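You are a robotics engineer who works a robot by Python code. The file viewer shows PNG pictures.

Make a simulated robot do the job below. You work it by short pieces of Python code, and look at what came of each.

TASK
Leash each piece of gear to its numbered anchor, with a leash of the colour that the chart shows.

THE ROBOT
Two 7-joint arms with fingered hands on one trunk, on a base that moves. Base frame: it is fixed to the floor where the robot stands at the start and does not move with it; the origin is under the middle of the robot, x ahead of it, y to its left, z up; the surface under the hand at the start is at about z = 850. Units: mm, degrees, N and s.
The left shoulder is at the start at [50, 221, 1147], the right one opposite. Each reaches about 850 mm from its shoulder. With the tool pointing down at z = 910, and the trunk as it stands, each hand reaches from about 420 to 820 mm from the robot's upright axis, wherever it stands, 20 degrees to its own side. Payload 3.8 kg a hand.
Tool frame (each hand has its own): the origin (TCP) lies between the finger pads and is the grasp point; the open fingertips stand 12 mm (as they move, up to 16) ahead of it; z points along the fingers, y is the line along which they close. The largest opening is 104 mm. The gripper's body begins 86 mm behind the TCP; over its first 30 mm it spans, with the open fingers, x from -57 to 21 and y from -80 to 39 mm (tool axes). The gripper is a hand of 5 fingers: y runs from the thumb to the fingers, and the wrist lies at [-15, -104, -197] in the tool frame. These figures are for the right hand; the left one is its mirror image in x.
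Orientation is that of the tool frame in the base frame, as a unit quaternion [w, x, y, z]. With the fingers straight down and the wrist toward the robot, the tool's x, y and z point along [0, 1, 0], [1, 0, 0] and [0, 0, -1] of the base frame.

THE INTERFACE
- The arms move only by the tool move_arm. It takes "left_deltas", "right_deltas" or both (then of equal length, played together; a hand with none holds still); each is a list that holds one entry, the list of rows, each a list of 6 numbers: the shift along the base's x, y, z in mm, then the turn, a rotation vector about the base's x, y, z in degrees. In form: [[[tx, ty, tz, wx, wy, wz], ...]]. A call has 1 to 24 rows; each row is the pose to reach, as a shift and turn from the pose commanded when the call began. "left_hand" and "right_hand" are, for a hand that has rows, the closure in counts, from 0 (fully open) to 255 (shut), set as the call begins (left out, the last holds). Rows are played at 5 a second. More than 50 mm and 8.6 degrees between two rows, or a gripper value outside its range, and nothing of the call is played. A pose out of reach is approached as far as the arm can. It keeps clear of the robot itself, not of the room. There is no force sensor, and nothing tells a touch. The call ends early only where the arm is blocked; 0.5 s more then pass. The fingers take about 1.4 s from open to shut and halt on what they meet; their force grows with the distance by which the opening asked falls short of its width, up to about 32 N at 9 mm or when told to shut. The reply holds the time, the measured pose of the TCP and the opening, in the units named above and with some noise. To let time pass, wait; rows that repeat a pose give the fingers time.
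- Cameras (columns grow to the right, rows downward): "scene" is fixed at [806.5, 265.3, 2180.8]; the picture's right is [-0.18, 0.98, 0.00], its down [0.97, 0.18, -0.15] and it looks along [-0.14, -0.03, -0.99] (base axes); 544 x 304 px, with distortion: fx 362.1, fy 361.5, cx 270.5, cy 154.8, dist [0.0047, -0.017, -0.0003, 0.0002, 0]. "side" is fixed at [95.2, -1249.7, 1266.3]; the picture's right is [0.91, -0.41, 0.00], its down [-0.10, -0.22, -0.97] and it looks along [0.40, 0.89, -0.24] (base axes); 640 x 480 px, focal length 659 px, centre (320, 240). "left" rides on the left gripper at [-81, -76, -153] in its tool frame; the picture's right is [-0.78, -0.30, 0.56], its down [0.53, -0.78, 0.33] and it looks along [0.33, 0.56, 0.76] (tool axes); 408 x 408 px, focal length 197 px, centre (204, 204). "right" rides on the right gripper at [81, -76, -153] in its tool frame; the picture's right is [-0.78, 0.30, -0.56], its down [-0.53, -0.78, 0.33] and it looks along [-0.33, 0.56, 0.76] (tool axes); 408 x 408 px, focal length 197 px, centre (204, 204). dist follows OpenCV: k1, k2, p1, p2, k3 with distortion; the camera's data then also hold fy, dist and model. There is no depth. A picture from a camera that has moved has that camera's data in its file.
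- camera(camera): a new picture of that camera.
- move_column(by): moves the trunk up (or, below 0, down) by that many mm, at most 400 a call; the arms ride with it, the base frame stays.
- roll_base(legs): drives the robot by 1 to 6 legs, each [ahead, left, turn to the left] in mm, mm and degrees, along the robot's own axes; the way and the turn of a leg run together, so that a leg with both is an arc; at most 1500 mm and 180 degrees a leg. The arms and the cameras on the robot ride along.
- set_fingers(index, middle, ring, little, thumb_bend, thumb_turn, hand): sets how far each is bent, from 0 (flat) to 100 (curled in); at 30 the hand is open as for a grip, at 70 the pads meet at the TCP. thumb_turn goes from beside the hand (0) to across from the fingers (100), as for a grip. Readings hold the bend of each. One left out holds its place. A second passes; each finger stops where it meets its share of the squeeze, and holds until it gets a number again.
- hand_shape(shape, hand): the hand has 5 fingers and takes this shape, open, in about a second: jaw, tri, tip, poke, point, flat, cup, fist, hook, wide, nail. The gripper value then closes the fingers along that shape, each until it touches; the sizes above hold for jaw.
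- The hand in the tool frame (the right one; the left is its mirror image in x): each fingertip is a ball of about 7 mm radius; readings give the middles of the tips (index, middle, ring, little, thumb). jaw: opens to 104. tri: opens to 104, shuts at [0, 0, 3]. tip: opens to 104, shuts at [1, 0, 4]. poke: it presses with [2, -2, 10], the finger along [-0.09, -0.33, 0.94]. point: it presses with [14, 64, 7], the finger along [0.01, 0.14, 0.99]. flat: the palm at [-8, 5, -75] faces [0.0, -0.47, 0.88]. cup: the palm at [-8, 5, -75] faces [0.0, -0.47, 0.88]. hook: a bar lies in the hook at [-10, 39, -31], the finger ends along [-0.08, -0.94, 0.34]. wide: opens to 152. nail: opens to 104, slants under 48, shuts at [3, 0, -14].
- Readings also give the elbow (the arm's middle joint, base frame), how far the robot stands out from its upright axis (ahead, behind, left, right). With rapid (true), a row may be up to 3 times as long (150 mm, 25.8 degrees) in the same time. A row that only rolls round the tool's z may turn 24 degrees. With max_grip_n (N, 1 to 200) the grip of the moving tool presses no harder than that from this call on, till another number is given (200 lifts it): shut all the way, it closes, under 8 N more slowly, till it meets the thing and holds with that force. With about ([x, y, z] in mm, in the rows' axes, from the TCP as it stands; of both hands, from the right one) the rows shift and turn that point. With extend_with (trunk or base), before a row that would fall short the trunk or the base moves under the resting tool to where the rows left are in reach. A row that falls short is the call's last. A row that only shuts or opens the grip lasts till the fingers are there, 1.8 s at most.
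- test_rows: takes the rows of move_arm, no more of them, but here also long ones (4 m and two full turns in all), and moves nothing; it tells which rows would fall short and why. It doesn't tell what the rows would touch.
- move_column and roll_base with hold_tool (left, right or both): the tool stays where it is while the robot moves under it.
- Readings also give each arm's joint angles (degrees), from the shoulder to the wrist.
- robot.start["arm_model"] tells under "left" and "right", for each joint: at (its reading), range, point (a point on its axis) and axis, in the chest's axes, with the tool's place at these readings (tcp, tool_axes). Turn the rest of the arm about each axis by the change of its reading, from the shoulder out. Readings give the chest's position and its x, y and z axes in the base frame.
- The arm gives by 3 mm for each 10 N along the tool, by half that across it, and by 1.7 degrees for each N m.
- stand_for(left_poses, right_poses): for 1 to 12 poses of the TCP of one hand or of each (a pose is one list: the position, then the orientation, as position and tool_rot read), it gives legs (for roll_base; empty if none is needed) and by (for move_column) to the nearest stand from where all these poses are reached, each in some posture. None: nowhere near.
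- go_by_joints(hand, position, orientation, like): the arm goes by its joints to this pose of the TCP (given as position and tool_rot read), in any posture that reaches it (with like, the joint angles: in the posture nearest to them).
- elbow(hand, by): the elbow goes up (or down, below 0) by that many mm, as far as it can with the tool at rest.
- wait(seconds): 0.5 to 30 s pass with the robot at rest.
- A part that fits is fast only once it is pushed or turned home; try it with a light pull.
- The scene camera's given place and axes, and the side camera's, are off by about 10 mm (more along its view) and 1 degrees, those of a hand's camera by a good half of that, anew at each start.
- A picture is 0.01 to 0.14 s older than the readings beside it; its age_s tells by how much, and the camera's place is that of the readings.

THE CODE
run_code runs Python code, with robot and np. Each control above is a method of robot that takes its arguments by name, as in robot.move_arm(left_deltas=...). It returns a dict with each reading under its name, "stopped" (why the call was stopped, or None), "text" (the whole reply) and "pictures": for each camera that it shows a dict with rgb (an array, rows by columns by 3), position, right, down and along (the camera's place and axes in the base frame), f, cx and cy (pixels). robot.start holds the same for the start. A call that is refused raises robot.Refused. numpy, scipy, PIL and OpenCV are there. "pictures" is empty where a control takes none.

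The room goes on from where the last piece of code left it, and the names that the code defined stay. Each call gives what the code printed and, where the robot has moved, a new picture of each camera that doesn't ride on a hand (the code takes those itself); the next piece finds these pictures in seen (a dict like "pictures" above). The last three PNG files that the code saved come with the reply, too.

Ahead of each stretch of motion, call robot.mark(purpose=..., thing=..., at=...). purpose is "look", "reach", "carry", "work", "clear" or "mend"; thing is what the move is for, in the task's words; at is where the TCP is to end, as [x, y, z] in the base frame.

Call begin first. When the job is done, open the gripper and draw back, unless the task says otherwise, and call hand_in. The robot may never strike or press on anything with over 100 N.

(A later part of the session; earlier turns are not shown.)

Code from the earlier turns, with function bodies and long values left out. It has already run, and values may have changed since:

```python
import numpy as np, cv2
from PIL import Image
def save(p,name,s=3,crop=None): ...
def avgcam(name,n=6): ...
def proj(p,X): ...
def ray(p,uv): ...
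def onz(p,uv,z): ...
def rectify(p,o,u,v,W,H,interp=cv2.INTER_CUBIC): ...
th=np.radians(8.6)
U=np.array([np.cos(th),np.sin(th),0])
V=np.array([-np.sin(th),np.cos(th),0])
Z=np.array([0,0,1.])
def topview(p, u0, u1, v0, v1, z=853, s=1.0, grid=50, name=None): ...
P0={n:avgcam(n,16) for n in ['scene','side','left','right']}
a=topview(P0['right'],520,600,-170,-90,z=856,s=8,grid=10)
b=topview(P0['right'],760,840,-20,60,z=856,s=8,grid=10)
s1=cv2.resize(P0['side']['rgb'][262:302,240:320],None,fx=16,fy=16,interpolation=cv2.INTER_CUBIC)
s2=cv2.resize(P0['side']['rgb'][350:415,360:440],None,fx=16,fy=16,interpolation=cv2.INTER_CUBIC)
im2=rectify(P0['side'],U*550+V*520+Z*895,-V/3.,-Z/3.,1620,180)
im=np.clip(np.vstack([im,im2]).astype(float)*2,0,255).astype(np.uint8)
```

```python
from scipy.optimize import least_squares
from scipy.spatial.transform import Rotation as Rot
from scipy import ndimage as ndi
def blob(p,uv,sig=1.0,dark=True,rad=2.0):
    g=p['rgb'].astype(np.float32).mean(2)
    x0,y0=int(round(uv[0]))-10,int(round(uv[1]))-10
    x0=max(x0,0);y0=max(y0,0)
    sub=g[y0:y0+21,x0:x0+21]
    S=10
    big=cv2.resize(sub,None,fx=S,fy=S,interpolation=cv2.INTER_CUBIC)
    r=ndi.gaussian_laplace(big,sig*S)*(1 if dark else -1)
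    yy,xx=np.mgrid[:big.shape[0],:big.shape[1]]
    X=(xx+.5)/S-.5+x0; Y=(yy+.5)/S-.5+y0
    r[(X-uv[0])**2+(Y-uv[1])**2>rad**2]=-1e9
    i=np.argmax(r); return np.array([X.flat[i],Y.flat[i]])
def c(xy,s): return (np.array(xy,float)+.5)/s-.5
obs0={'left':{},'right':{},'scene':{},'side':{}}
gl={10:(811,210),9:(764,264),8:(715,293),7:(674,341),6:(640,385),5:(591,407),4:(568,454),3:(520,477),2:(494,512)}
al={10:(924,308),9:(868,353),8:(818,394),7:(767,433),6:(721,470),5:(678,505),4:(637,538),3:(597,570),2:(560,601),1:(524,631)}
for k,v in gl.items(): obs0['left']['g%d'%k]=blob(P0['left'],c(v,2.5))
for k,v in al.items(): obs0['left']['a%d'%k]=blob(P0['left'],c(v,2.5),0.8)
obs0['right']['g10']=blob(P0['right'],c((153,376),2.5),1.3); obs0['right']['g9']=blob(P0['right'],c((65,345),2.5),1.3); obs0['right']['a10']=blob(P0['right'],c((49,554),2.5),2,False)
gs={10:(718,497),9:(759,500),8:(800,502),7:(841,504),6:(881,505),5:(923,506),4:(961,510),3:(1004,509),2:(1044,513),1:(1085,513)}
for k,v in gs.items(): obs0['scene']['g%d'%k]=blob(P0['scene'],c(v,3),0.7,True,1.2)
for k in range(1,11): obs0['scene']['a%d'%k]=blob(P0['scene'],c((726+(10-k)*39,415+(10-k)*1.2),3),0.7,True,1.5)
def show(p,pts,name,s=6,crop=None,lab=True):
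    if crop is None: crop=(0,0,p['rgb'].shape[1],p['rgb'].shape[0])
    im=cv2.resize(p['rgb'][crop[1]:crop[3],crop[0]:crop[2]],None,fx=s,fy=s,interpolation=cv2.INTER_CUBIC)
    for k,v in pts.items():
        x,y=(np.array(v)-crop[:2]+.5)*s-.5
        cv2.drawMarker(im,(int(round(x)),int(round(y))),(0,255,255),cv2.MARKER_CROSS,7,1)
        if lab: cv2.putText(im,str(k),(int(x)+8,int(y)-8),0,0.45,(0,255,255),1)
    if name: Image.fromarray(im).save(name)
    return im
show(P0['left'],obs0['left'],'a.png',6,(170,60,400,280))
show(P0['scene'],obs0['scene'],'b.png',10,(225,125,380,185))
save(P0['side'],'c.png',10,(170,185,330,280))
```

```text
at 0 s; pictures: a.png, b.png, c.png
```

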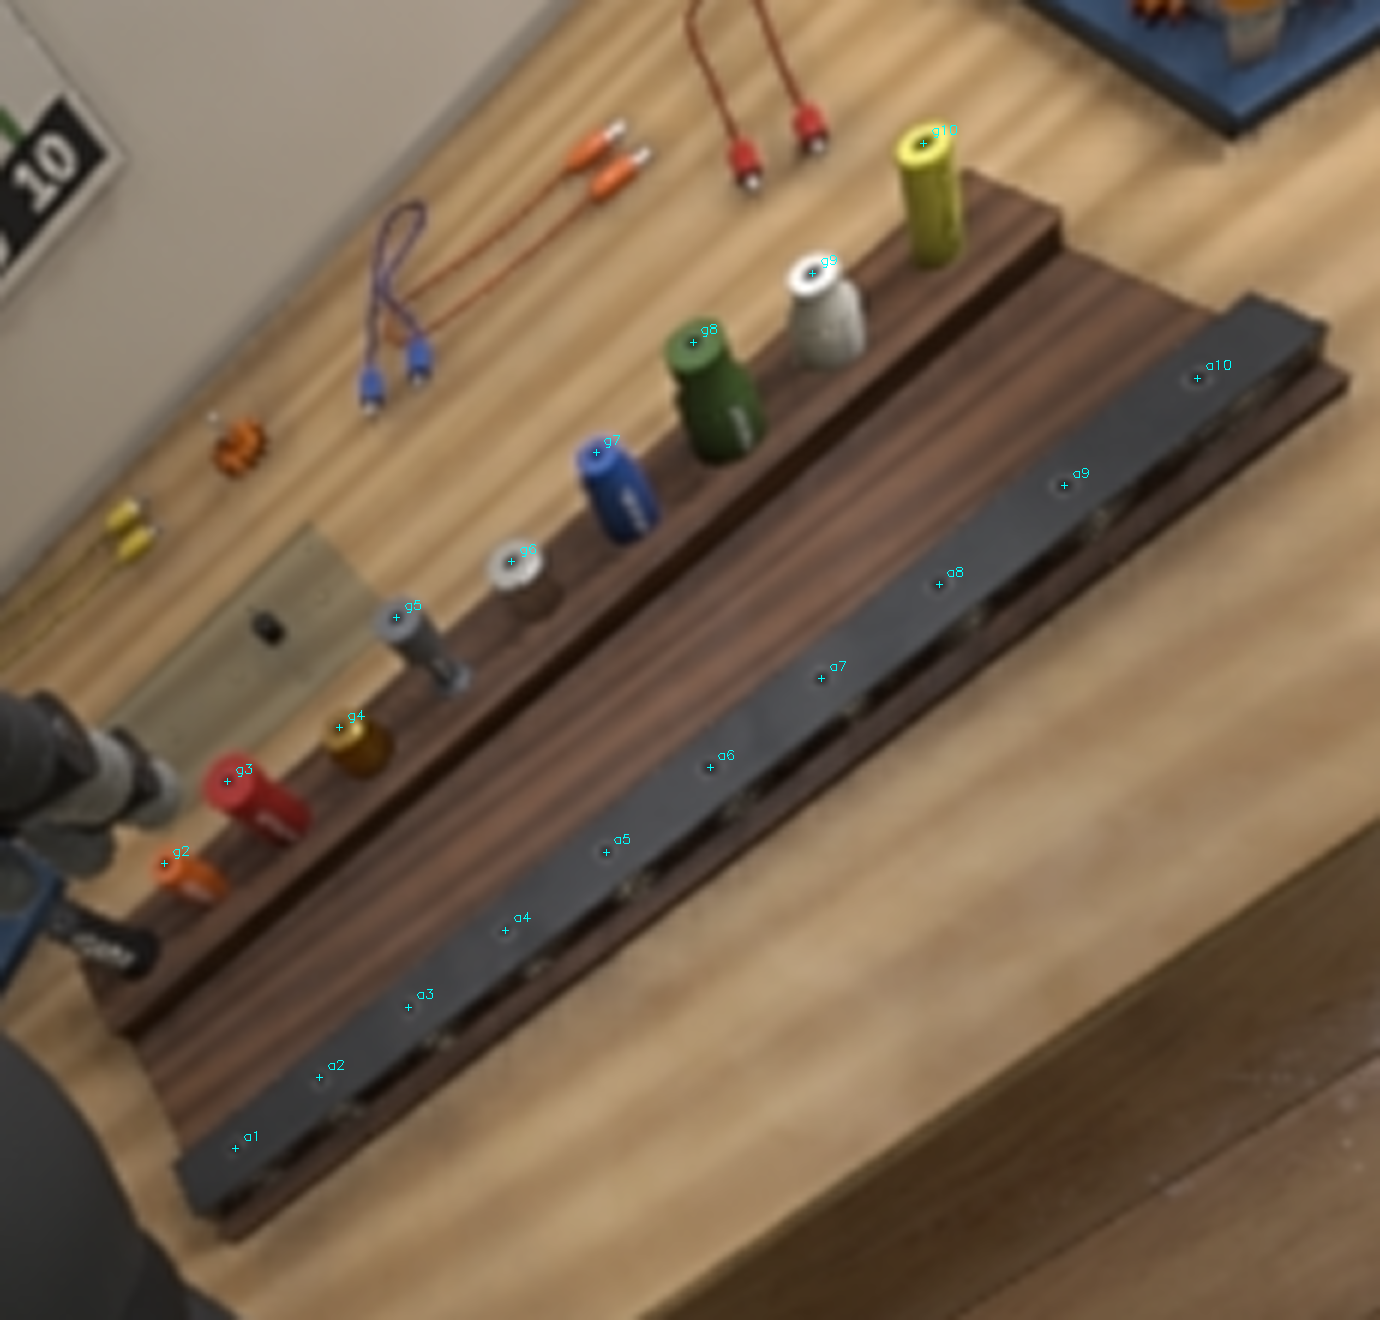

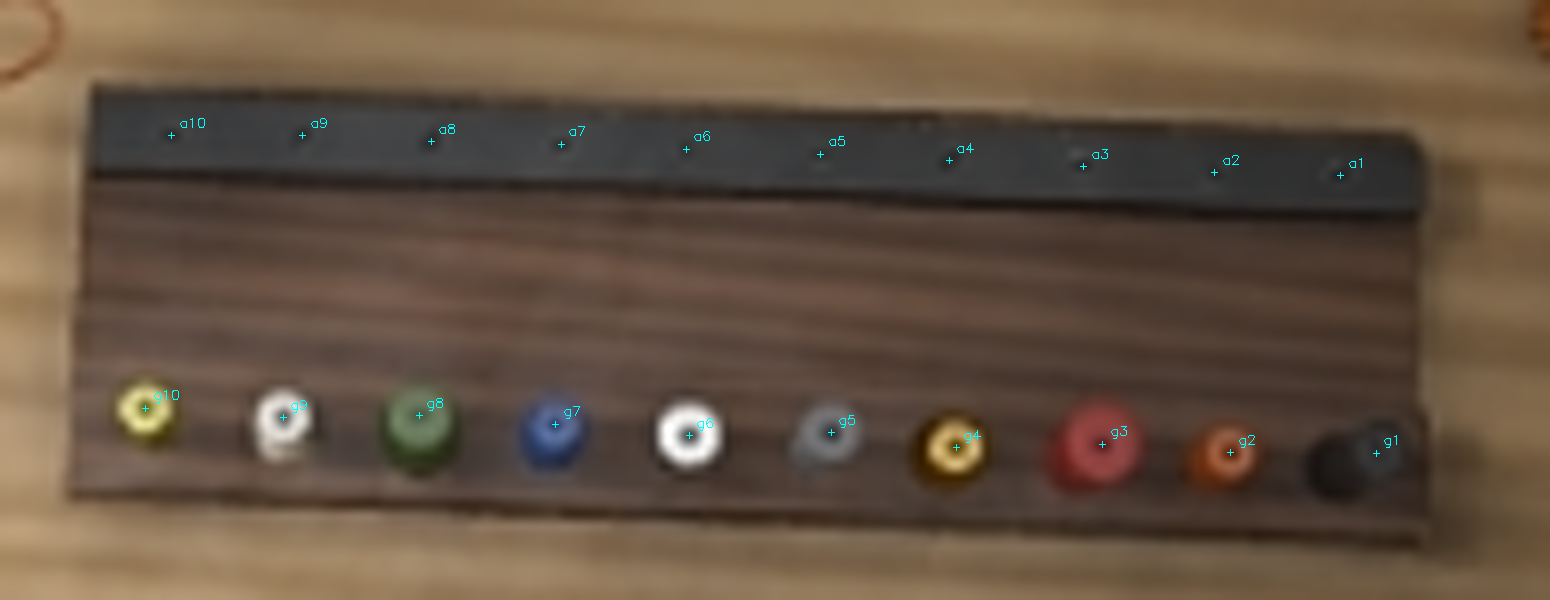

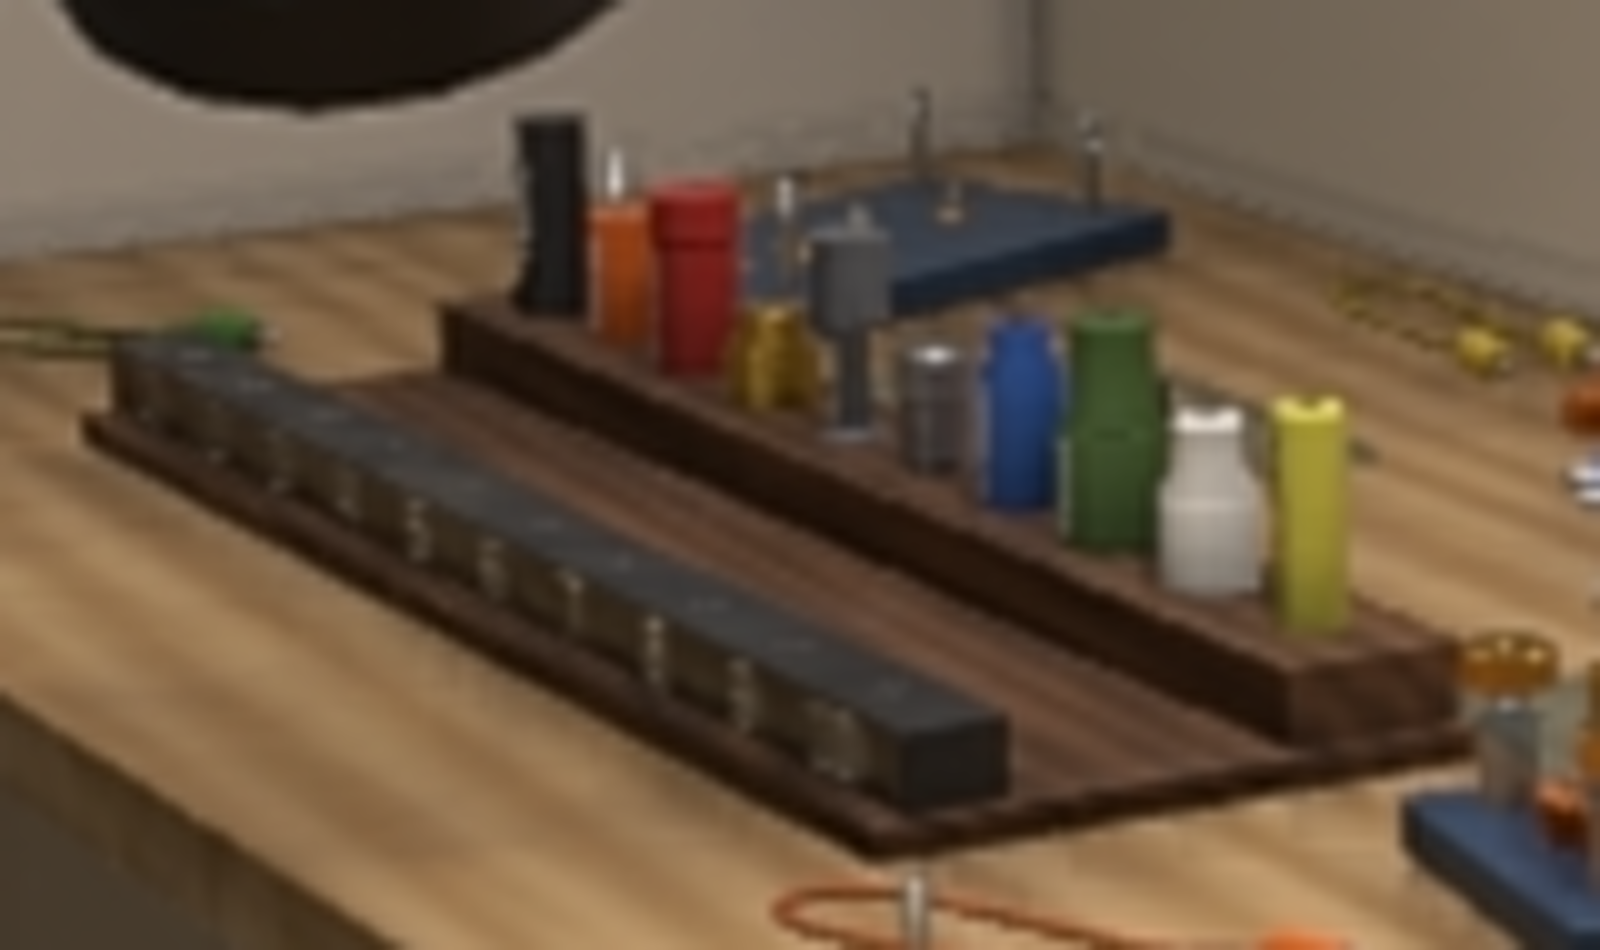

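```python
def B(u,v,z): return U*u+V*v+Z*z
def toB(X): X=np.asarray(X,float); return np.stack([X@U,X@V,X[...,2]],-1)
ts=dict(oA1=(1120,546),oA2=(1134,576),rA1=(942,277),rA2=(973,289),oB1=(910,177),oB2=(901,208),bA1=(725,190),bA2=(757,203),yA1=(547,99),yA2=(541,133),bB1=(1173,134),bB2=(1205,120),gB1=(1329,152),gB2=(1339,185),yB1=(1630,656),yB2=(1621,688),rB1=(1508,177),rB2=(1541,171),gA1=(261,484),gA2=(277,513))
tl=dict(rA1=(1403,436),rA2=(1447,458),oB1=(1351,287),oB2=(1341,337),bA1=(1072,307),bA2=(1121,327),yA1=(800,172),yA2=(795,220))
tr=dict(oA1=(678,764),oA2=(695,806),rA1=(437,395),rA2=(478,414),oB1=(393,262),oB2=(384,305),bA1=(145,276),bA2=(186,296),bB1=(749,210),bB2=(791,190),gB1=(963,235),gB2=(978,276),yB1=(1372,921),yB2=(1362,965))
for k,(x,y) in ts.items(): obs0['scene'][k]=proj(P0['scene'],B(1050-y/1.2,800-x/1.2,853))
for k,(x,y) in tl.items(): obs0['left'][k]=proj(P0['left'],B(1050-y/1.8,800-x/1.8,853))
for k,(x,y) in tr.items(): obs0['right'][k]=proj(P0['right'],B(1050-y/1.6,300-x/1.6,853))
for k,v in dict(oA1=(682,885),oA2=(648,898),bB1=(1240,803),bB2=(1286,811),yA1=(787,636),yA2=(752,640)).items(): obs0['side'][k]=c(v,4)+[130,60]
obs0['side']['yB1']=c((525,215),16)+[360,350]; obs0['side']['yB2']=c((250,265),16)+[360,350]
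for k,v in dict(g1=(551,118),g2=(620,207),g3=(694,188),g4=(773,308),g5=(850,235),g6=(935,352),g7=(1019,322),g8=(1110,320),g9=(1207,415),g10=(1309,406),a10=(893,690),a9=(797,645),a8=(707,601),a7=(620,560),a6=(543,523),a1=(200,355),gA2=(228,330)).items(): obs0['side'][k]=c(v,10)+[170,185]
def adj(p,x):
    q=dict(p); R=Rot.from_rotvec(np.radians(x[3:6])).as_matrix()
    q['position']=p['position']+x[:3]
    for k in ['right','down','along']: q[k]=R@p[k]
    return q
cams=['left','right','scene','side']; plugs=list(ts)
def unpack(x):
    ca={n:adj(P0[n],x[6*i:6*i+6]) for i,n in enumerate(cams)}
    t=x[24:30]; h=x[30:40]; zt=x[40]
    e1=np.array([np.cos(t[2]),np.sin(t[2]),0]); e2=np.array([-e1[1],e1[0],0])
    pts={}
    for k in range(1,11):
        a=np.array([t[0],t[1],0])+e2*t[3]*(5.5-k)
        pts['a%d'%k]=a+Z*t[5]; pts['g%d'%k]=a+e1*t[4]+Z*h[k-1]
    for i,k in enumerate(plugs): pts[k]=np.array([x[41+2*i],x[42+2*i],zt+6])
    return ca,pts
def res(x):
    ca,pts=unpack(x); r=[]
    for i,n in enumerate(cams):
        for k,uv in obs0[n].items(): r+=list((proj(ca[n],pts[k])-uv)/(0.25 if k[0] in 'ag' and k[1].isdigit() else 0.5))
        s=(3,0.4) if n in('left','right') else (10,1)
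        r+=list(x[6*i:6*i+3]/s[0])+list(x[6*i+3:6*i+6]/s[1])
    r.append((x[40]-850)/3)
    return np.array(r)
x0=np.r_[np.zeros(24),B(557,255,0)[:2],th,48,115,875,np.full(10,920),850,np.concatenate([onz(P0['scene'],obs0['scene'][k],856)[:2] for k in plugs])]
s=least_squares(res,x0,loss='soft_l1',x_scale='jac'); C0,PT=unpack(s.x)
np.set_printoptions(precision=2,suppress=True,linewidth=150)
print(s.x[:24].reshape(4,6),s.x[24:30],np.degrees(s.x[26]),s.x[40],np.sqrt(np.mean(s.fun**2)))
for k,v in PT.items(): print(k,toB(v))
topview(C0['scene'],400,1030,-750,800,s=1.2,name='t_scene.png')
def Rq(R): q=Rot.from_matrix(R).as_quat(); return [q[3],q[0],q[1],q[2]]
def qR(q): return Rot.from_quat([q[1],q[2],q[3],q[0]]).as_matrix()
for u in (800,850,900,950,1000):
    r=robot.stand_for(left_poses=[list(B(u,250,860))+[0,.7071,.7071,0]]); print(u,r['text'])
```

```text
[[-0.75  1.83  0.08  0.09 -0.08 -0.36]
 [ 0.59 -2.35 -4.53  0.03 -0.53  0.16]
 [-1.92  1.06  7.42  0.2   0.75 -0.29]
 [ 3.73  2.18  1.27 -0.06  0.37  0.39]] [521.35 334.83   0.14  47.86 109.75 880.75] 7.885823243045084 852.1886145168256 0.7075512062054063
a1 [568.24 468.44 880.75]
g1 [677.98 467.07 936.12]
a2 [567.64 420.59 880.75]
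g2 [677.38 419.22 917.88]
a3 [567.04 372.74 880.75]
g3 [676.78 371.37 930.76]
a4 [566.45 324.89 880.75]
g4 [676.19 323.52 906.19]
a5 [565.85 277.03 880.75]
g5 [675.59 275.67 934.1 ]
a6 [565.25 229.18 880.75]
g6 [674.99 227.81 911.6 ]
a7 [564.66 181.33 880.75]
g7 [674.4  179.96 927.49]
a8 [564.06 133.48 880.75]
g8 [673.8  132.11 936.56]
a9 [563.46  85.63 880.75]
g9 [673.2   84.26 921.16]
a10 [562.87  37.77 880.75]
g10 [672.61  36.4  932.82]
oA1 [ 574.72 -124.83  858.19]
oA2 [ 548.88 -135.32  858.19]
rA1 [801.19  23.44 858.19]
rA2 [789.91  -1.57 858.19]
oB1 [883.93  50.88 858.19]
oB2 [857.32  56.65 858.19]
bA1 [874.43 203.8  858.19]
bA2 [862.52 178.12 858.19]
yA1 [950.32 353.15 858.19]
yA2 [922.4  357.14 858.19]
bB1 [ 918.63 -169.34  858.19]
bB2 [ 930.16 -195.25  858.19]
gB1 [ 902.38 -299.67  858.19]
gB2 [ 875.61 -308.15  858.19]
yB1 [ 480.07 -548.43  858.19]
yB2 [ 453.12 -542.27  858.19]
rB1 [ 881.21 -447.76  858.19]
rB2 [ 886.06 -475.15  858.19]
gA1 [629.73 594.34 858.19]
gA2 [619.64 580.43 858.19]
800 legs: [[150.0, 0.0, 0.0]]
by: 0.0
850 legs: [[150.0, 0.0, 0.0]]
by: -100.0
900 legs: [[225.0, 75.0, 0.0]]
by: 0.0
950 legs: [[225.0, 75.0, 0.0]]
by: -100.0
1000 legs: [[300.0, 0.0, 0.0], [0.0, 0.0, -15.0]]
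by: 0.0
at 0 s; pictures: scene, side, t_scene.png
```

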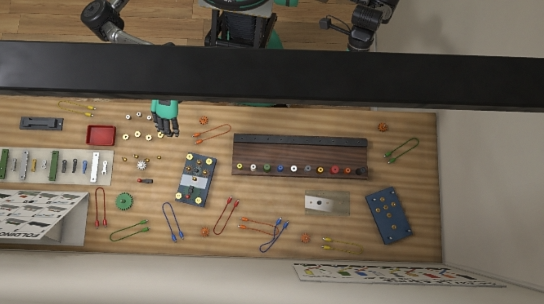

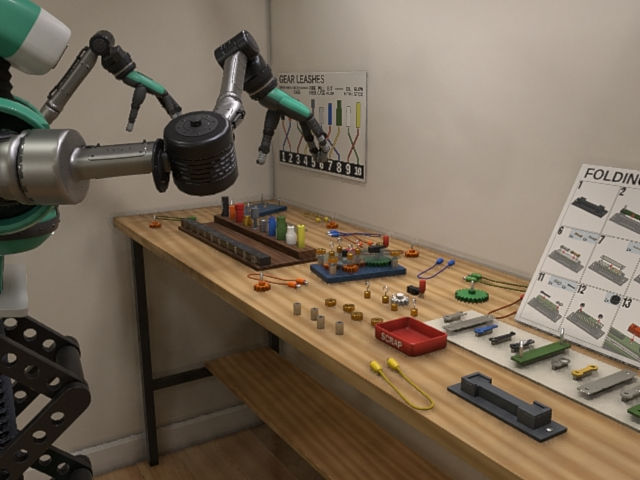

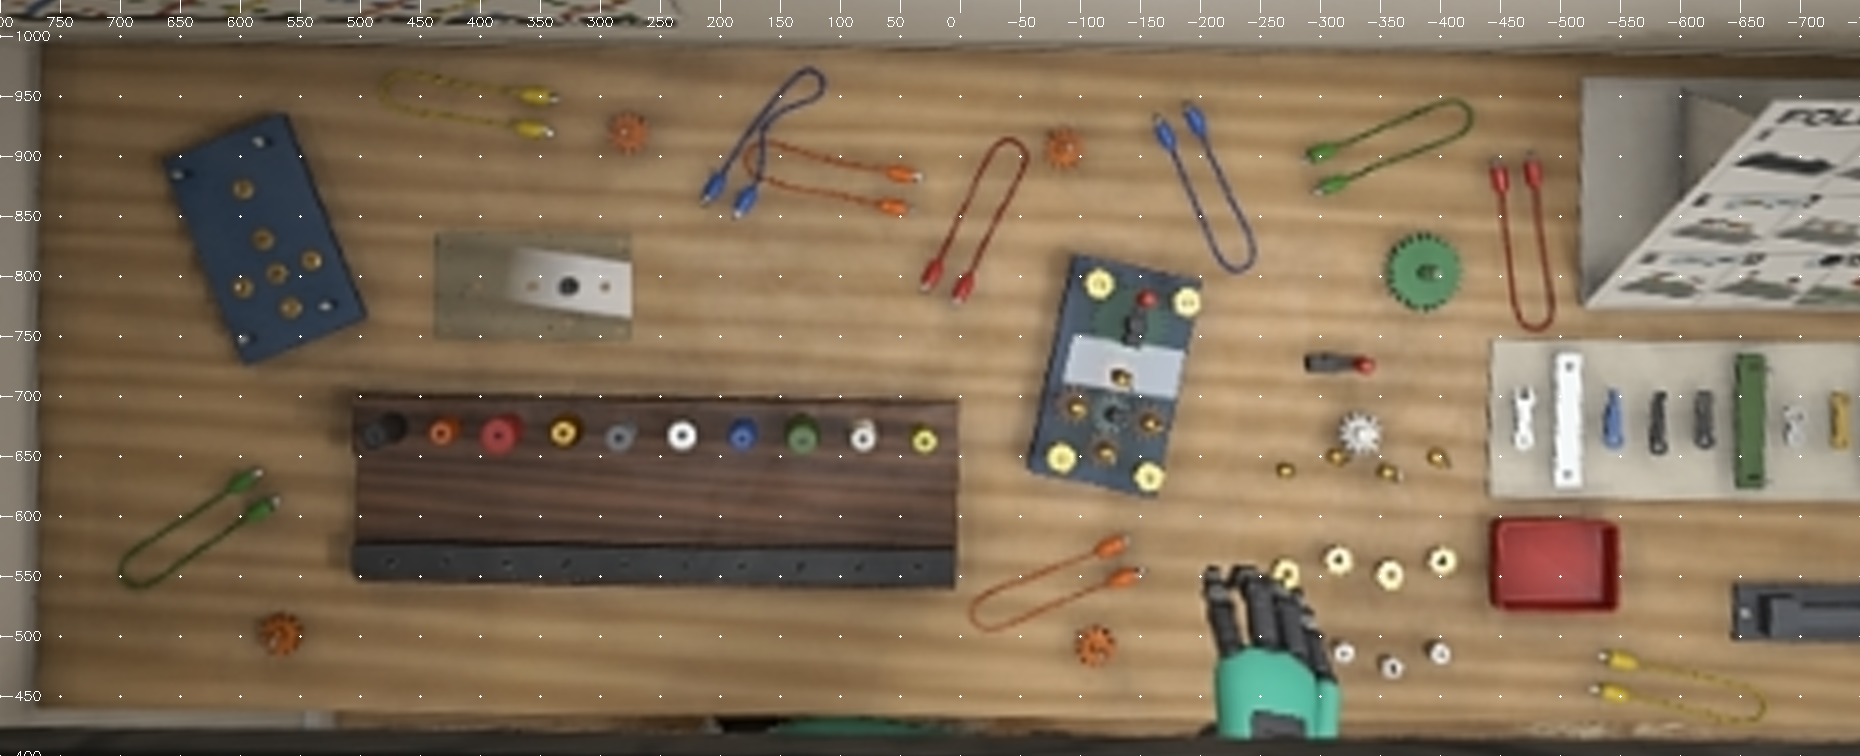

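```python
th=np.radians(7.9); U=np.array([np.cos(th),np.sin(th),0]); V=np.array([-np.sin(th),np.cos(th),0])
robot.mark(purpose='reach',thing='orange leash',at=[float(x) for x in PT['oA1']])
r=robot.hand_shape(shape='tip',hand='right'); print(r['text'])
S1=avgcam('side',8); R1=avgcam('right',8); SC1=avgcam('scene',8)
save(S1,'a.png',8,(205,20,345,180))
save(R1,'b.png',2.5)
save(SC1,'c.png',12,(135,90,200,150))
```

```text
time: 0.9
left_position: [388.1, 407.6, 1151.5]
left_tool_rot: [0.0, 0.708, 0.706, 0.0]
left_grip_width: 103.8
left_shape: jaw
left_bend: [30.0, 30.0, 30.0, 30.0, 30.0, 97.0]
left_fingertips: [[-6.0, 57.5, 3.1], [10.2, 58.7, 3.4], [28.0, 60.3, 0.1], [43.1, 57.8, -19.0], [0.5, -59.1, 2.6]]
left_joint angles: [17.9, 77.0, 37.1, 118.6, 84.1, -103.5, 20.9]
left_elbow: [83.1, 511.0, 1102.0]
right_position: [561.1, -58.2, 1114.9]
right_tool_rot: [-0.001, 0.707, 0.707, 0.0]
right_grip_width: 103.3
right_shape: tip
right_bend: [31.0, 90.0, 92.0, 92.0, 30.0, 97.0]
right_fingertips: [[1.5, 57.4, 3.6], [-8.8, -2.3, -43.4], [-25.2, -8.4, -50.1], [-36.8, -7.5, -55.7], [0.5, -58.7, 1.8]]
right_joint angles: [99.1, 28.0, -63.9, 95.1, -120.9, 98.9, -122.7]
right_elbow: [320.4, -335.3, 1164.0]
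trunk travel left (down, up): [-225.0, 231.0]
robot x, y, heading: [2.4, -4.0, 0.0]
stands out: [628.0, 316.0, 578.0, 410.0]
chest position: [11.4, -0.0, 1152.1]
chest axes: [[0.99, 0.0, -0.141], [0.0, 1.0, -0.0001], [0.141, 0.0001, 0.99]]
at 1 s; pictures: scene, side, a.png, b.png, c.png
```

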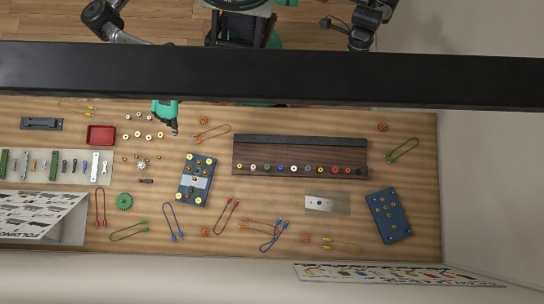

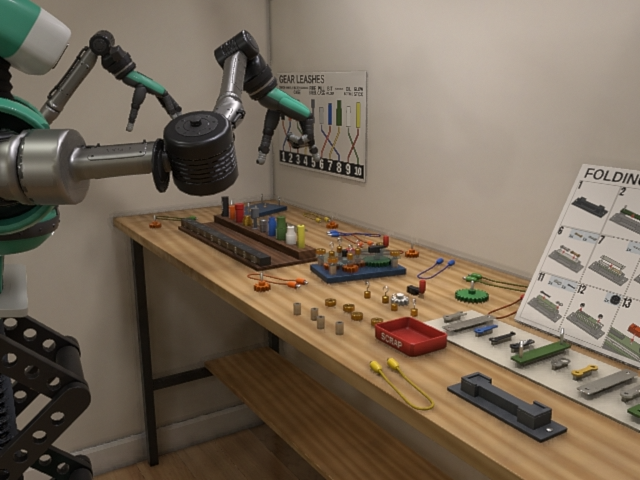

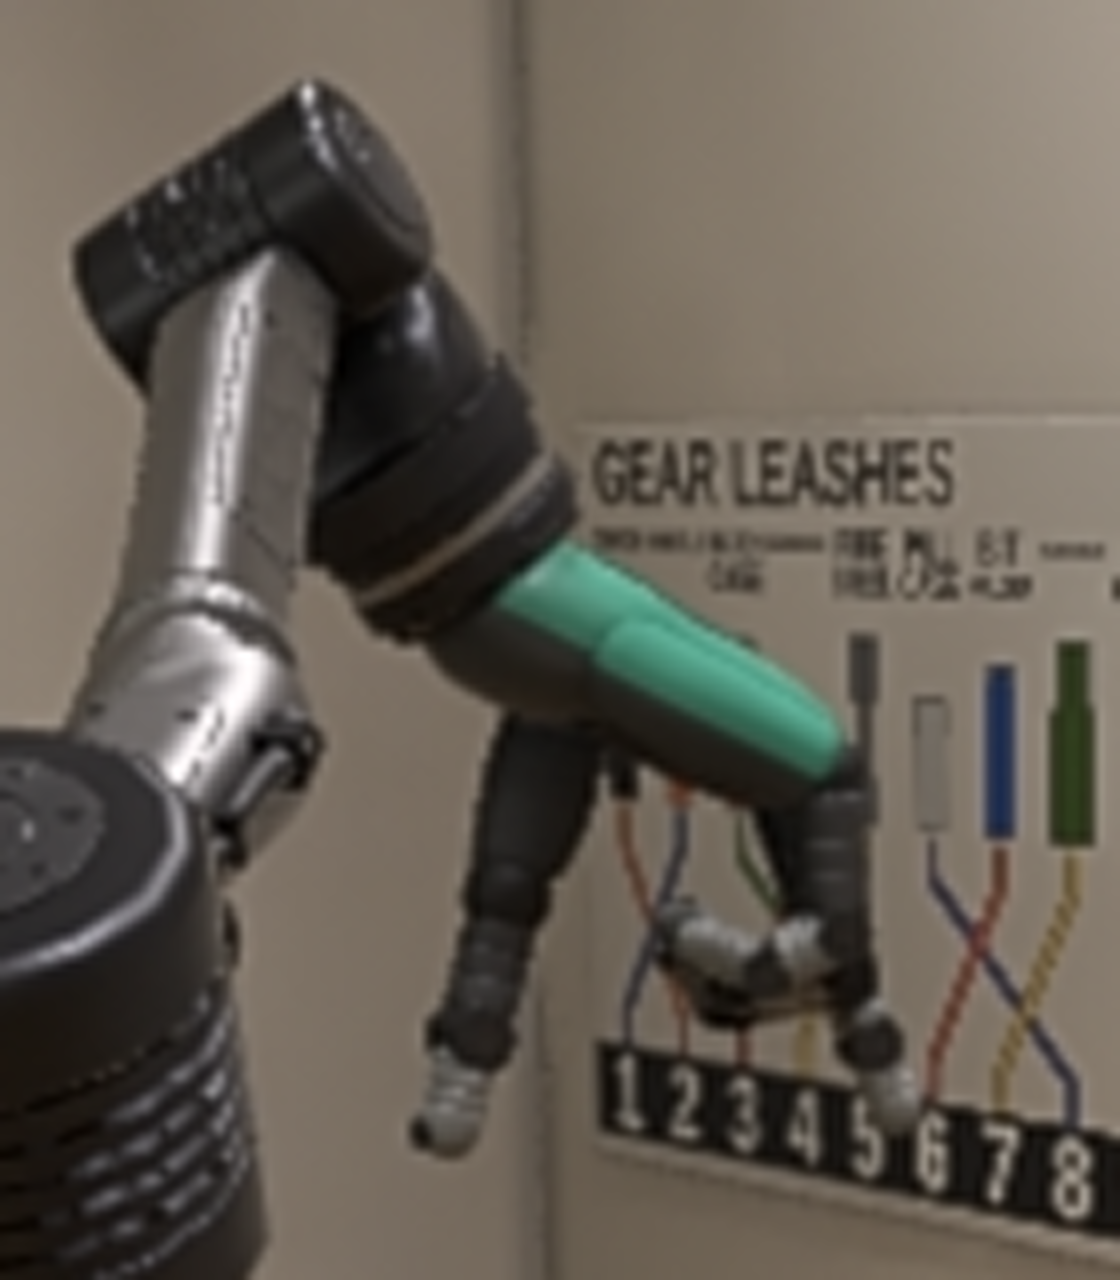

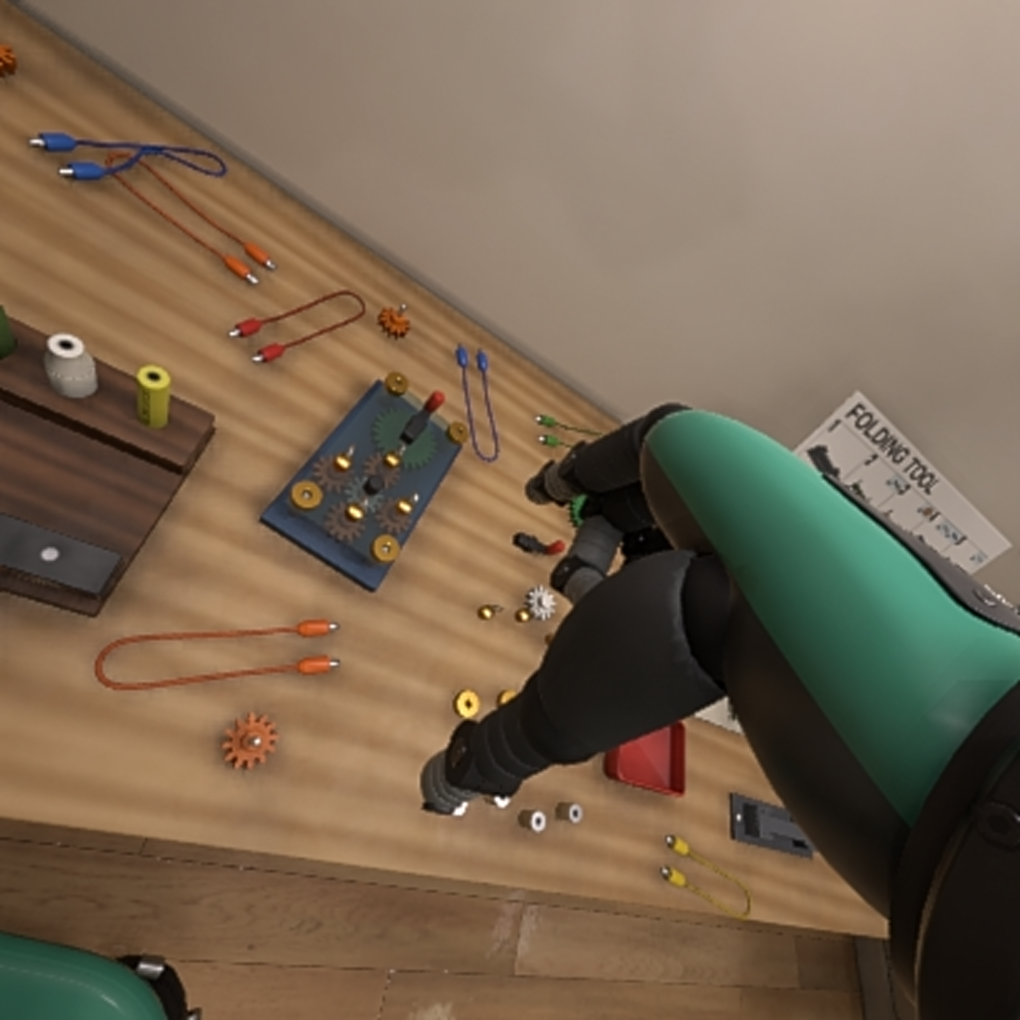

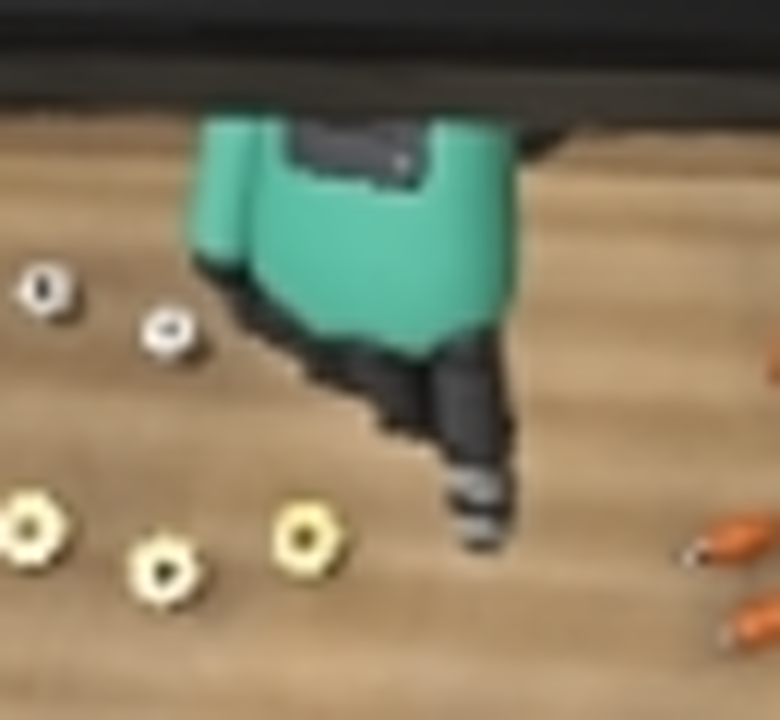

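```python
last=r
def pose(r,h): return np.array(r[h+'_position'],float), qR(r[h+'_tool_rot'])
p,Rt=pose(last,'right')
Sa=adj(S1,s.x[18:24])
print('tips proj',proj(Sa,[p+Rt@np.array(t) for t in last['right_fingertips']]))
ims=[]
for xx in (-42,-10):
    sc=4; im=rectify(Sa,p+Rt@np.array([xx,-100,-200]),Rt[:,1]/sc,Rt[:,2]/sc,180*sc,225*sc)
    im=np.clip(im*1.6,0,255).astype(np.uint8)
    for y in range(-100,81,20):
        for z in range(-200,21,20):
            cv2.circle(im,((y+100)*sc,(z+200)*sc),1,(255,255,0),-1)
        cv2.putText(im,str(y),((y+100)*sc-10,12),0,.4,(255,255,0),1)
    for z in range(-200,21,20): cv2.putText(im,str(z),(0,(z+200)*sc),0,.4,(255,255,0),1)
    for t in last['right_fingertips']: cv2.circle(im,(int((t[1]+100)*sc),int((t[2]+200)*sc)),7*sc,(255,0,0),1)
    ims.append(im)
Image.fromarray(np.hstack(ims)).save('a.png')
save(P0['scene'],'b.png',10,(305,0,410,60))
AM=robot.start['arm_model']
def fk_chest(h,q,full=False):
    m=AM[h]; R=np.eye(3); t=np.zeros(3); pts=[]; axs=[]
    for i in range(7):
        a=np.array(m['axis'][i]); pt=np.array(m['point'][i])
        pts.append(R@pt+t); axs.append(R@a)
        Ri=Rot.from_rotvec(a*np.radians(q[i]-m['at'][i])).as_matrix()
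        t=t+R@(pt-Ri@pt); R=R@Ri
    P=R@np.array(m['tcp'])+t; RR=R@np.array(m['tool_axes']).T
    return (P,RR,np.array(pts),np.array(axs)) if full else (P,RR)
cp=np.array(last['chest position']); cR=np.array(last['chest axes']).T
for h in('left','right'):
    P,RR=fk_chest(h,last[h+'_joint angles']); print(cp+cR@P,Rq(cR@RR))
r=robot.test_rows(right_deltas=[[[0,50,-200,-40,0,0]]]); print(r['text'], r.keys())
```

```text
tips proj [[316.95 158.18]
 [290.26 135.71]
 [290.36 132.92]
 [293.05 130.33]
 [261.13 160.49]]
[ 389.08  407.81 1151.05] [np.float64(0.00045349588907152007), np.float64(0.7073983682163792), np.float64(0.7068147701310904), np.float64(0.00047298077780785113)]
[ 561.69  -59.05 1114.52] [np.float64(0.0001607394454150091), np.float64(0.7073086780619338), np.float64(0.7069047330217529), np.float64(-0.00032639325111764677)]
every row is in reach
right fingertips at the last pose, as now bent (base frame): [[619.0, -10.0, 912.0], [558.0, 12.0, 954.0], [553.0, 4.0, 969.0], [553.0, -1.0, 982.0], [502.0, -10.0, 913.0]] dict_keys(['stopped', 'text', 'every row is in reach', 'right fingertips at the last pose, as now bent (base frame)', 'pictures'])
at 1 s; pictures: scene, side, a.png, b.png
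```

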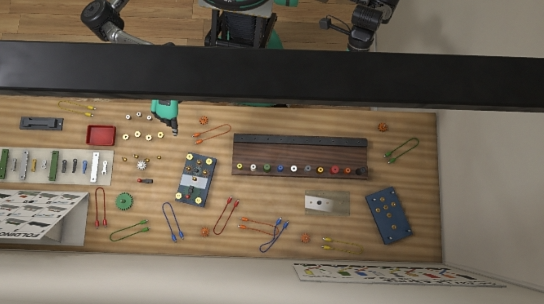

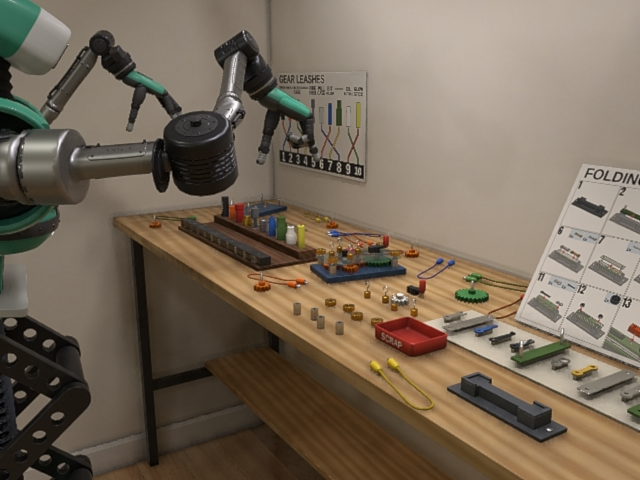

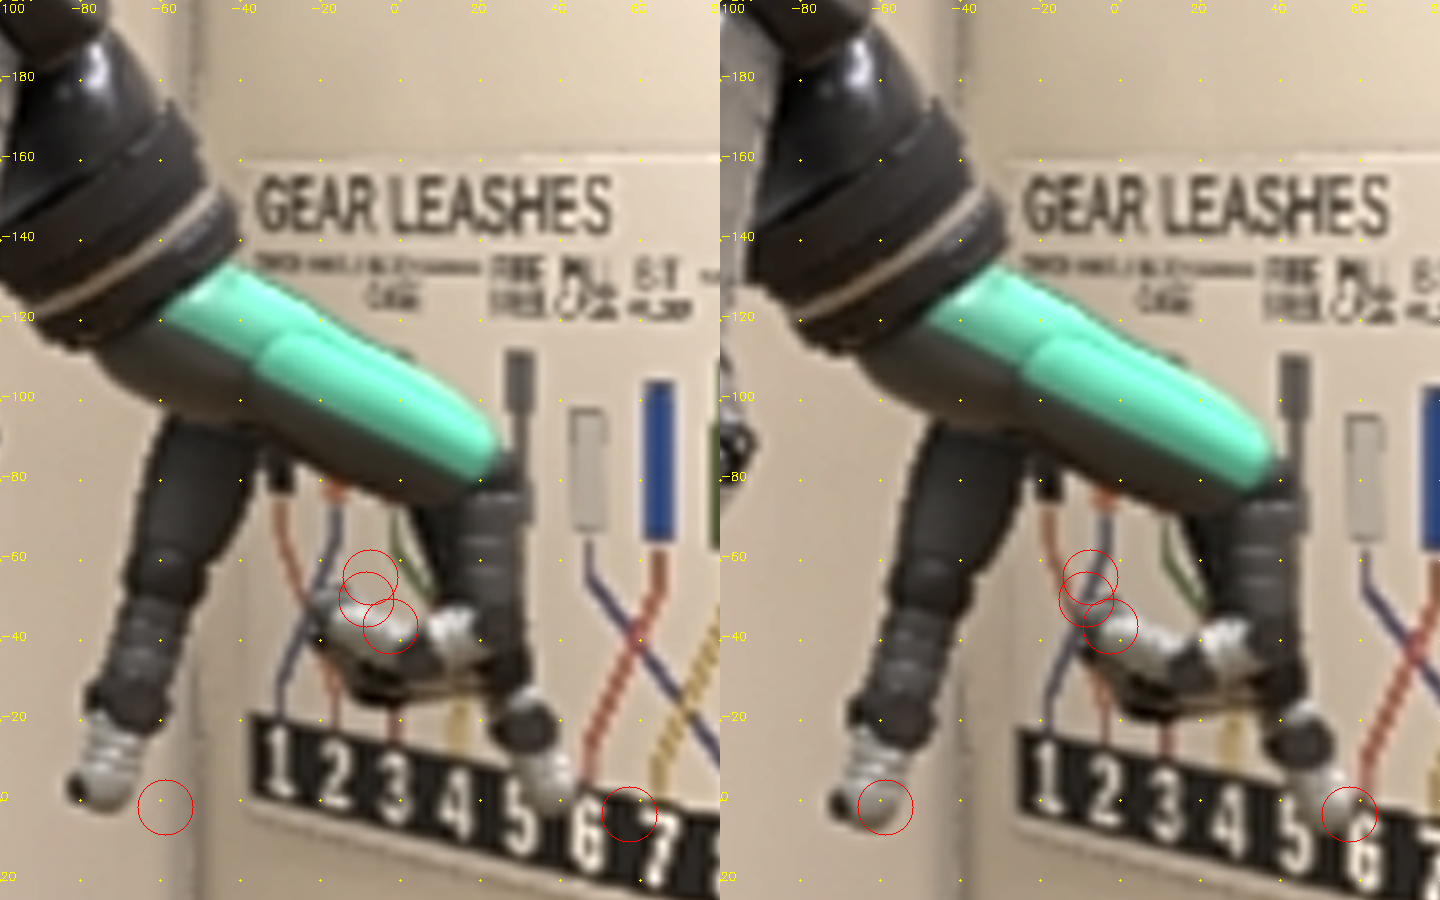

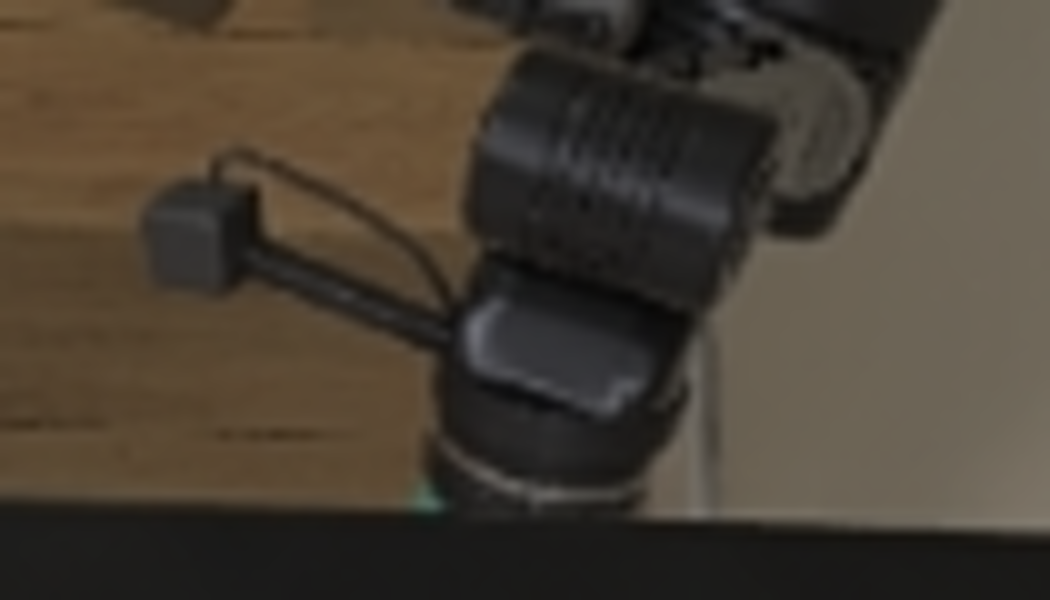

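```python
RB=np.stack([U,V,Z],1)   # bench axes in base frame
def RT(h,psi,tau):
    a=np.radians(psi)+th
    y=np.array([np.cos(a),np.sin(a),0]); z=-Z; x=np.cross(y,z)
    return np.stack([x,y,z],1)@Rot.from_rotvec([0,np.radians(-tau if h=='right' else tau),0]).as_matrix()
def chest_at(ub,vb,hd=0,dz=0):
    Rz=Rot.from_rotvec([0,0,th+np.radians(hd)]).as_matrix()
    return B(ub,vb,0)+Rz@np.array([11.4,0,1152.1+dz]), Rz@cR
def ik(h,P,R,q0,ch,wq=0.02,n=60):
    lo,hi=np.array(AM[h]['range']).T
    Pc=ch[1].T@(P-ch[0]); Rc=ch[1].T@R
    q=np.clip(np.array(q0,float),lo+1,hi-1)
    for it in range(n):
        p_,R_,pts,axs=fk_chest(h,q,True)
        e=np.r_[Pc-p_,200*Rot.from_matrix(Rc@R_.T).as_rotvec()]
        J=np.vstack([np.cross(axs,p_-pts).T,200*axs.T])*np.pi/180
        Jp=J.T@np.linalg.inv(J@J.T+0.02*np.eye(6))
        xn=(q-(lo+hi)/2)/((hi-lo)/2)
        dq=Jp@e+(np.eye(7)-Jp@J)@(-8*xn**5*(it<n-10))
        m=np.abs(dq).max(); dq*=min(1,10/(m+1e-9))
        q=np.clip(q+dq,lo+1,hi-1)
    p_,R_,pts,axs=fk_chest(h,q,True)
    err=np.linalg.norm(np.r_[Pc-p_,200*Rot.from_matrix(Rc@R_.T).as_rotvec()])
    return q,err,toB(ch[0]+ch[1]@pts[3]),toB(ch[0]+ch[1]@pts[5])
def chk(h,lab,pos,psi,tau,base,q0=None):
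    if q0 is None: q0=last[h+'_joint angles']
    q,err,el,wr=ik(h,B(*pos),RT(h,psi,tau),q0,chest_at(*base))
    print(lab,base,'err %.0f'%err,np.round(q),'elbow',np.round(el),'wrist',np.round(wr)); return q
for k in PT: print(k,toB(PT[k]).round(1),end='; ')
print()
for base in [(0,0,-7.9),(50,100,0),(100,100,0)]:
    q=chk('left','pick oA',(547,-128,860),21,-40,base)
for base in [(0,0,-7.9),(50,100,0),(50,200,0),(100,150,0),(50,100,15)]:
    q1=chk('left','a2 -90',(562,428,892),-90,50,base,q)
    q1=chk('left','a2 -60',(562,428,892),-60,50,base,q)
    q2=chk('left','p2',(480,300,860),0,-40,base,q)
    q3=chk('left','g1',(672,475,948),0,50,base,q)
    q3=chk('left','g1 -25',(672,475,948),-25,50,base,q)
```

```text
a1 [562.5 475.3 880.7]; g1 [672.2 475.3 936.1]; a2 [562.5 427.5 880.7]; g2 [672.2 427.5 917.9]; a3 [562.4 379.6 880.7]; g3 [672.2 379.6 930.8]; a4 [562.4 331.8 880.7]; g4 [672.2 331.8 906.2]; a5 [562.4 283.9 880.7]; g5 [672.2 283.9 934.1]; a6 [562.4 236.1 880.7]; g6 [672.2 236.  911.6]; a7 [562.4 188.2 880.7]; g7 [672.1 188.2 927.5]; a8 [562.4 140.4 880.7]; g8 [672.1 140.3 936.6]; a9 [562.4  92.5 880.7]; g9 [672.1  92.5 921.2]; a10 [562.4  44.6 880.7]; g10 [672.1  44.6 932.8]; oA1 [ 576.2 -117.8  858.2]; oA2 [ 550.5 -128.6  858.2]; rA1 [800.8  33.2 858.2]; rA2 [789.9   8.1 858.2]; oB1 [883.2  61.7 858.2]; oB2 [856.6  67.1 858.2]; bA1 [871.9 214.5 858.2]; bA2 [860.3 188.6 858.2]; yA1 [945.9 364.7 858.2]; yA2 [918.  368.4 858.2]; bB1 [ 920.6 -158.1  858.2]; bB2 [ 932.5 -183.9  858.2]; gB1 [ 906.  -288.6  858.2]; gB2 [ 879.3 -297.4  858.2]; yB1 [ 486.7 -542.5  858.2]; yB2 [ 459.7 -536.7  858.2]; rB1 [ 886.6 -437.   858.2]; rB2 [ 891.8 -464.3  858.2]; gA1 [622.4 602.  858.2]; gA2 [612.5 588.  858.2]; 
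pick oA (0, 0, -7.9) err 160 [-65. 146.  56. 109.  27. -59. 163.] elbow [ 347.  319. 1205.] wrist [ 443.   40. 1059.]
pick oA (50, 100, 0) err 365 [-65. 146.  65. 113.  28. -75. 168.] elbow [ 350.  462. 1209.] wrist [ 463.  171. 1105.]
pick oA (100, 100, 0) err 366 [-65. 146.  66. 120.  28. -83. 171.] elbow [ 400.  462. 1210.] wrist [ 472.  158. 1105.]
a2 -90 (0, 0, -7.9) err 0 [-26.  71.  31.  90. -52.  51.  48.] elbow [  95.  494. 1066.] wrist [ 420.  532. 1030.]
a2 -60 (0, 0, -7.9) err 0 [-28.  60.  34. 110.  72. -34. -71.] elbow [  59.  478. 1025.] wrist [ 387.  448. 1030.]
p2 (0, 0, -7.9) err 0 [-26.  55.  31. 111.  93. -49.  11.] elbow [  47.  465. 1003.] wrist [ 376.  438. 1002.]
g1 (0, 0, -7.9) err 0 [-47. 129.  25.  83.  49. -55.  44.] elbow [ 283.  404. 1237.] wrist [ 568.  333. 1086.]
g1 -25 (0, 0, -7.9) err 0 [-34. 116.  16.  91.  36. -33.  31.] elbow [ 228.  452. 1230.] wrist [ 518.  391. 1086.]
a2 -90 (50, 100, 0) err 0 [-13.  74.  11. 111. -67.  37.  67.] elbow [ 101.  603. 1065.] wrist [ 420.  532. 1030.]
a2 -60 (50, 100, 0) err 0 [-17. 114.  -7. 126. -15. -23.  57.] elbow [ 176.  589. 1240.] wrist [ 387.  448. 1030.]
p2 (50, 100, 0) err 0 [-24. 100.   0. 127.  60.  -8.  73.] elbow [ 152.  609. 1174.] wrist [ 376.  438. 1002.]
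g1 (50, 100, 0) err 0 [-54. 141.  40.  93.  48. -70.  50.] elbow [ 322.  490. 1240.] wrist [ 568.  333. 1086.]
g1 -25 (50, 100, 0) err 0 [-43. 130.  30. 105.  34. -48.  43.] elbow [ 272.  536. 1250.] wrist [ 518.  391. 1086.]
a2 -90 (50, 200, 0) err 0 [-29. 123.   4. 121. -97. -14. 128.] elbow [ 222.  664. 1258.] wrist [ 420.  532. 1030.]
a2 -60 (50, 200, 0) err 0 [-40. 124.  19. 131.  -2. -40.  53.] elbow [ 246.  658. 1241.] wrist [ 387.  448. 1030.]
p2 (50, 200, 0) err 0 [-57. 116.  34. 131.   6. -22. 137.] elbow [ 239.  677. 1183.] wrist [ 376.  438. 1002.]
g1 (50, 200, 0) err 20 [-65. 146.  57.  91.  46. -84.  50.] elbow [ 350.  564. 1206.] wrist [ 570.  349. 1087.]
g1 -25 (50, 200, 0) err 0 [-51. 140.  42. 106.  38. -60.  47.] elbow [ 315.  595. 1247.] wrist [ 518.  391. 1086.]
a2 -90 (100, 150, 0) err 0 [ -14.  128.  -20.  126. -106.  -26.  135.] elbow [ 240.  608. 1295.] wrist [ 420.  532. 1030.]
a2 -60 (100, 150, 0) err 0 [-15. 113. -10. 139. -11. -34.  51.] elbow [ 221.  641. 1239.] wrist [ 387.  448. 1030.]
p2 (100, 150, 0) err 0 [-27.  81.   4. 139.  45. -25.  75.] elbow [ 150.  660. 1094.] wrist [ 376.  438. 1002.]
g1 (100, 150, 0) err 0 [-51. 141.  41. 106.  48. -79.  58.] elbow [ 369.  538. 1251.] wrist [ 568.  333. 1086.]
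g1 -25 (100, 150, 0) err 0 [-41. 129.  31. 118.  32. -59.  48.] elbow [ 316.  588. 1257.] wrist [ 518.  391. 1086.]
a2 -90 (50, 100, 15) err 0 [ -43.  145.   10.  100. -119.  -34.  159.] elbow [ 201.  537. 1276.] wrist [ 420.  532. 1030.]
a2 -60 (50, 100, 15) err 0 [-47. 133.  27. 115. -15. -21.  64.] elbow [ 170.  572. 1244.] wrist [ 387.  448. 1030.]
p2 (50, 100, 15) err 0 [-58. 127.  36. 116.  35.  -1. 108.] elbow [ 161.  590. 1200.] wrist [ 376.  438. 1002.]
g1 (50, 100, 15) err 128 [-65. 146.  61.  79.  44. -71.  40.] elbow [ 246.  528. 1208.] wrist [ 549.  425. 1130.]
g1 -25 (50, 100, 15) err 9 [-63. 146.  53.  89.  38. -46.  33.] elbow [ 243.  529. 1214.] wrist [ 517.  397. 1087.]
at 1 s; pictures: none, as the robot has not moved
```

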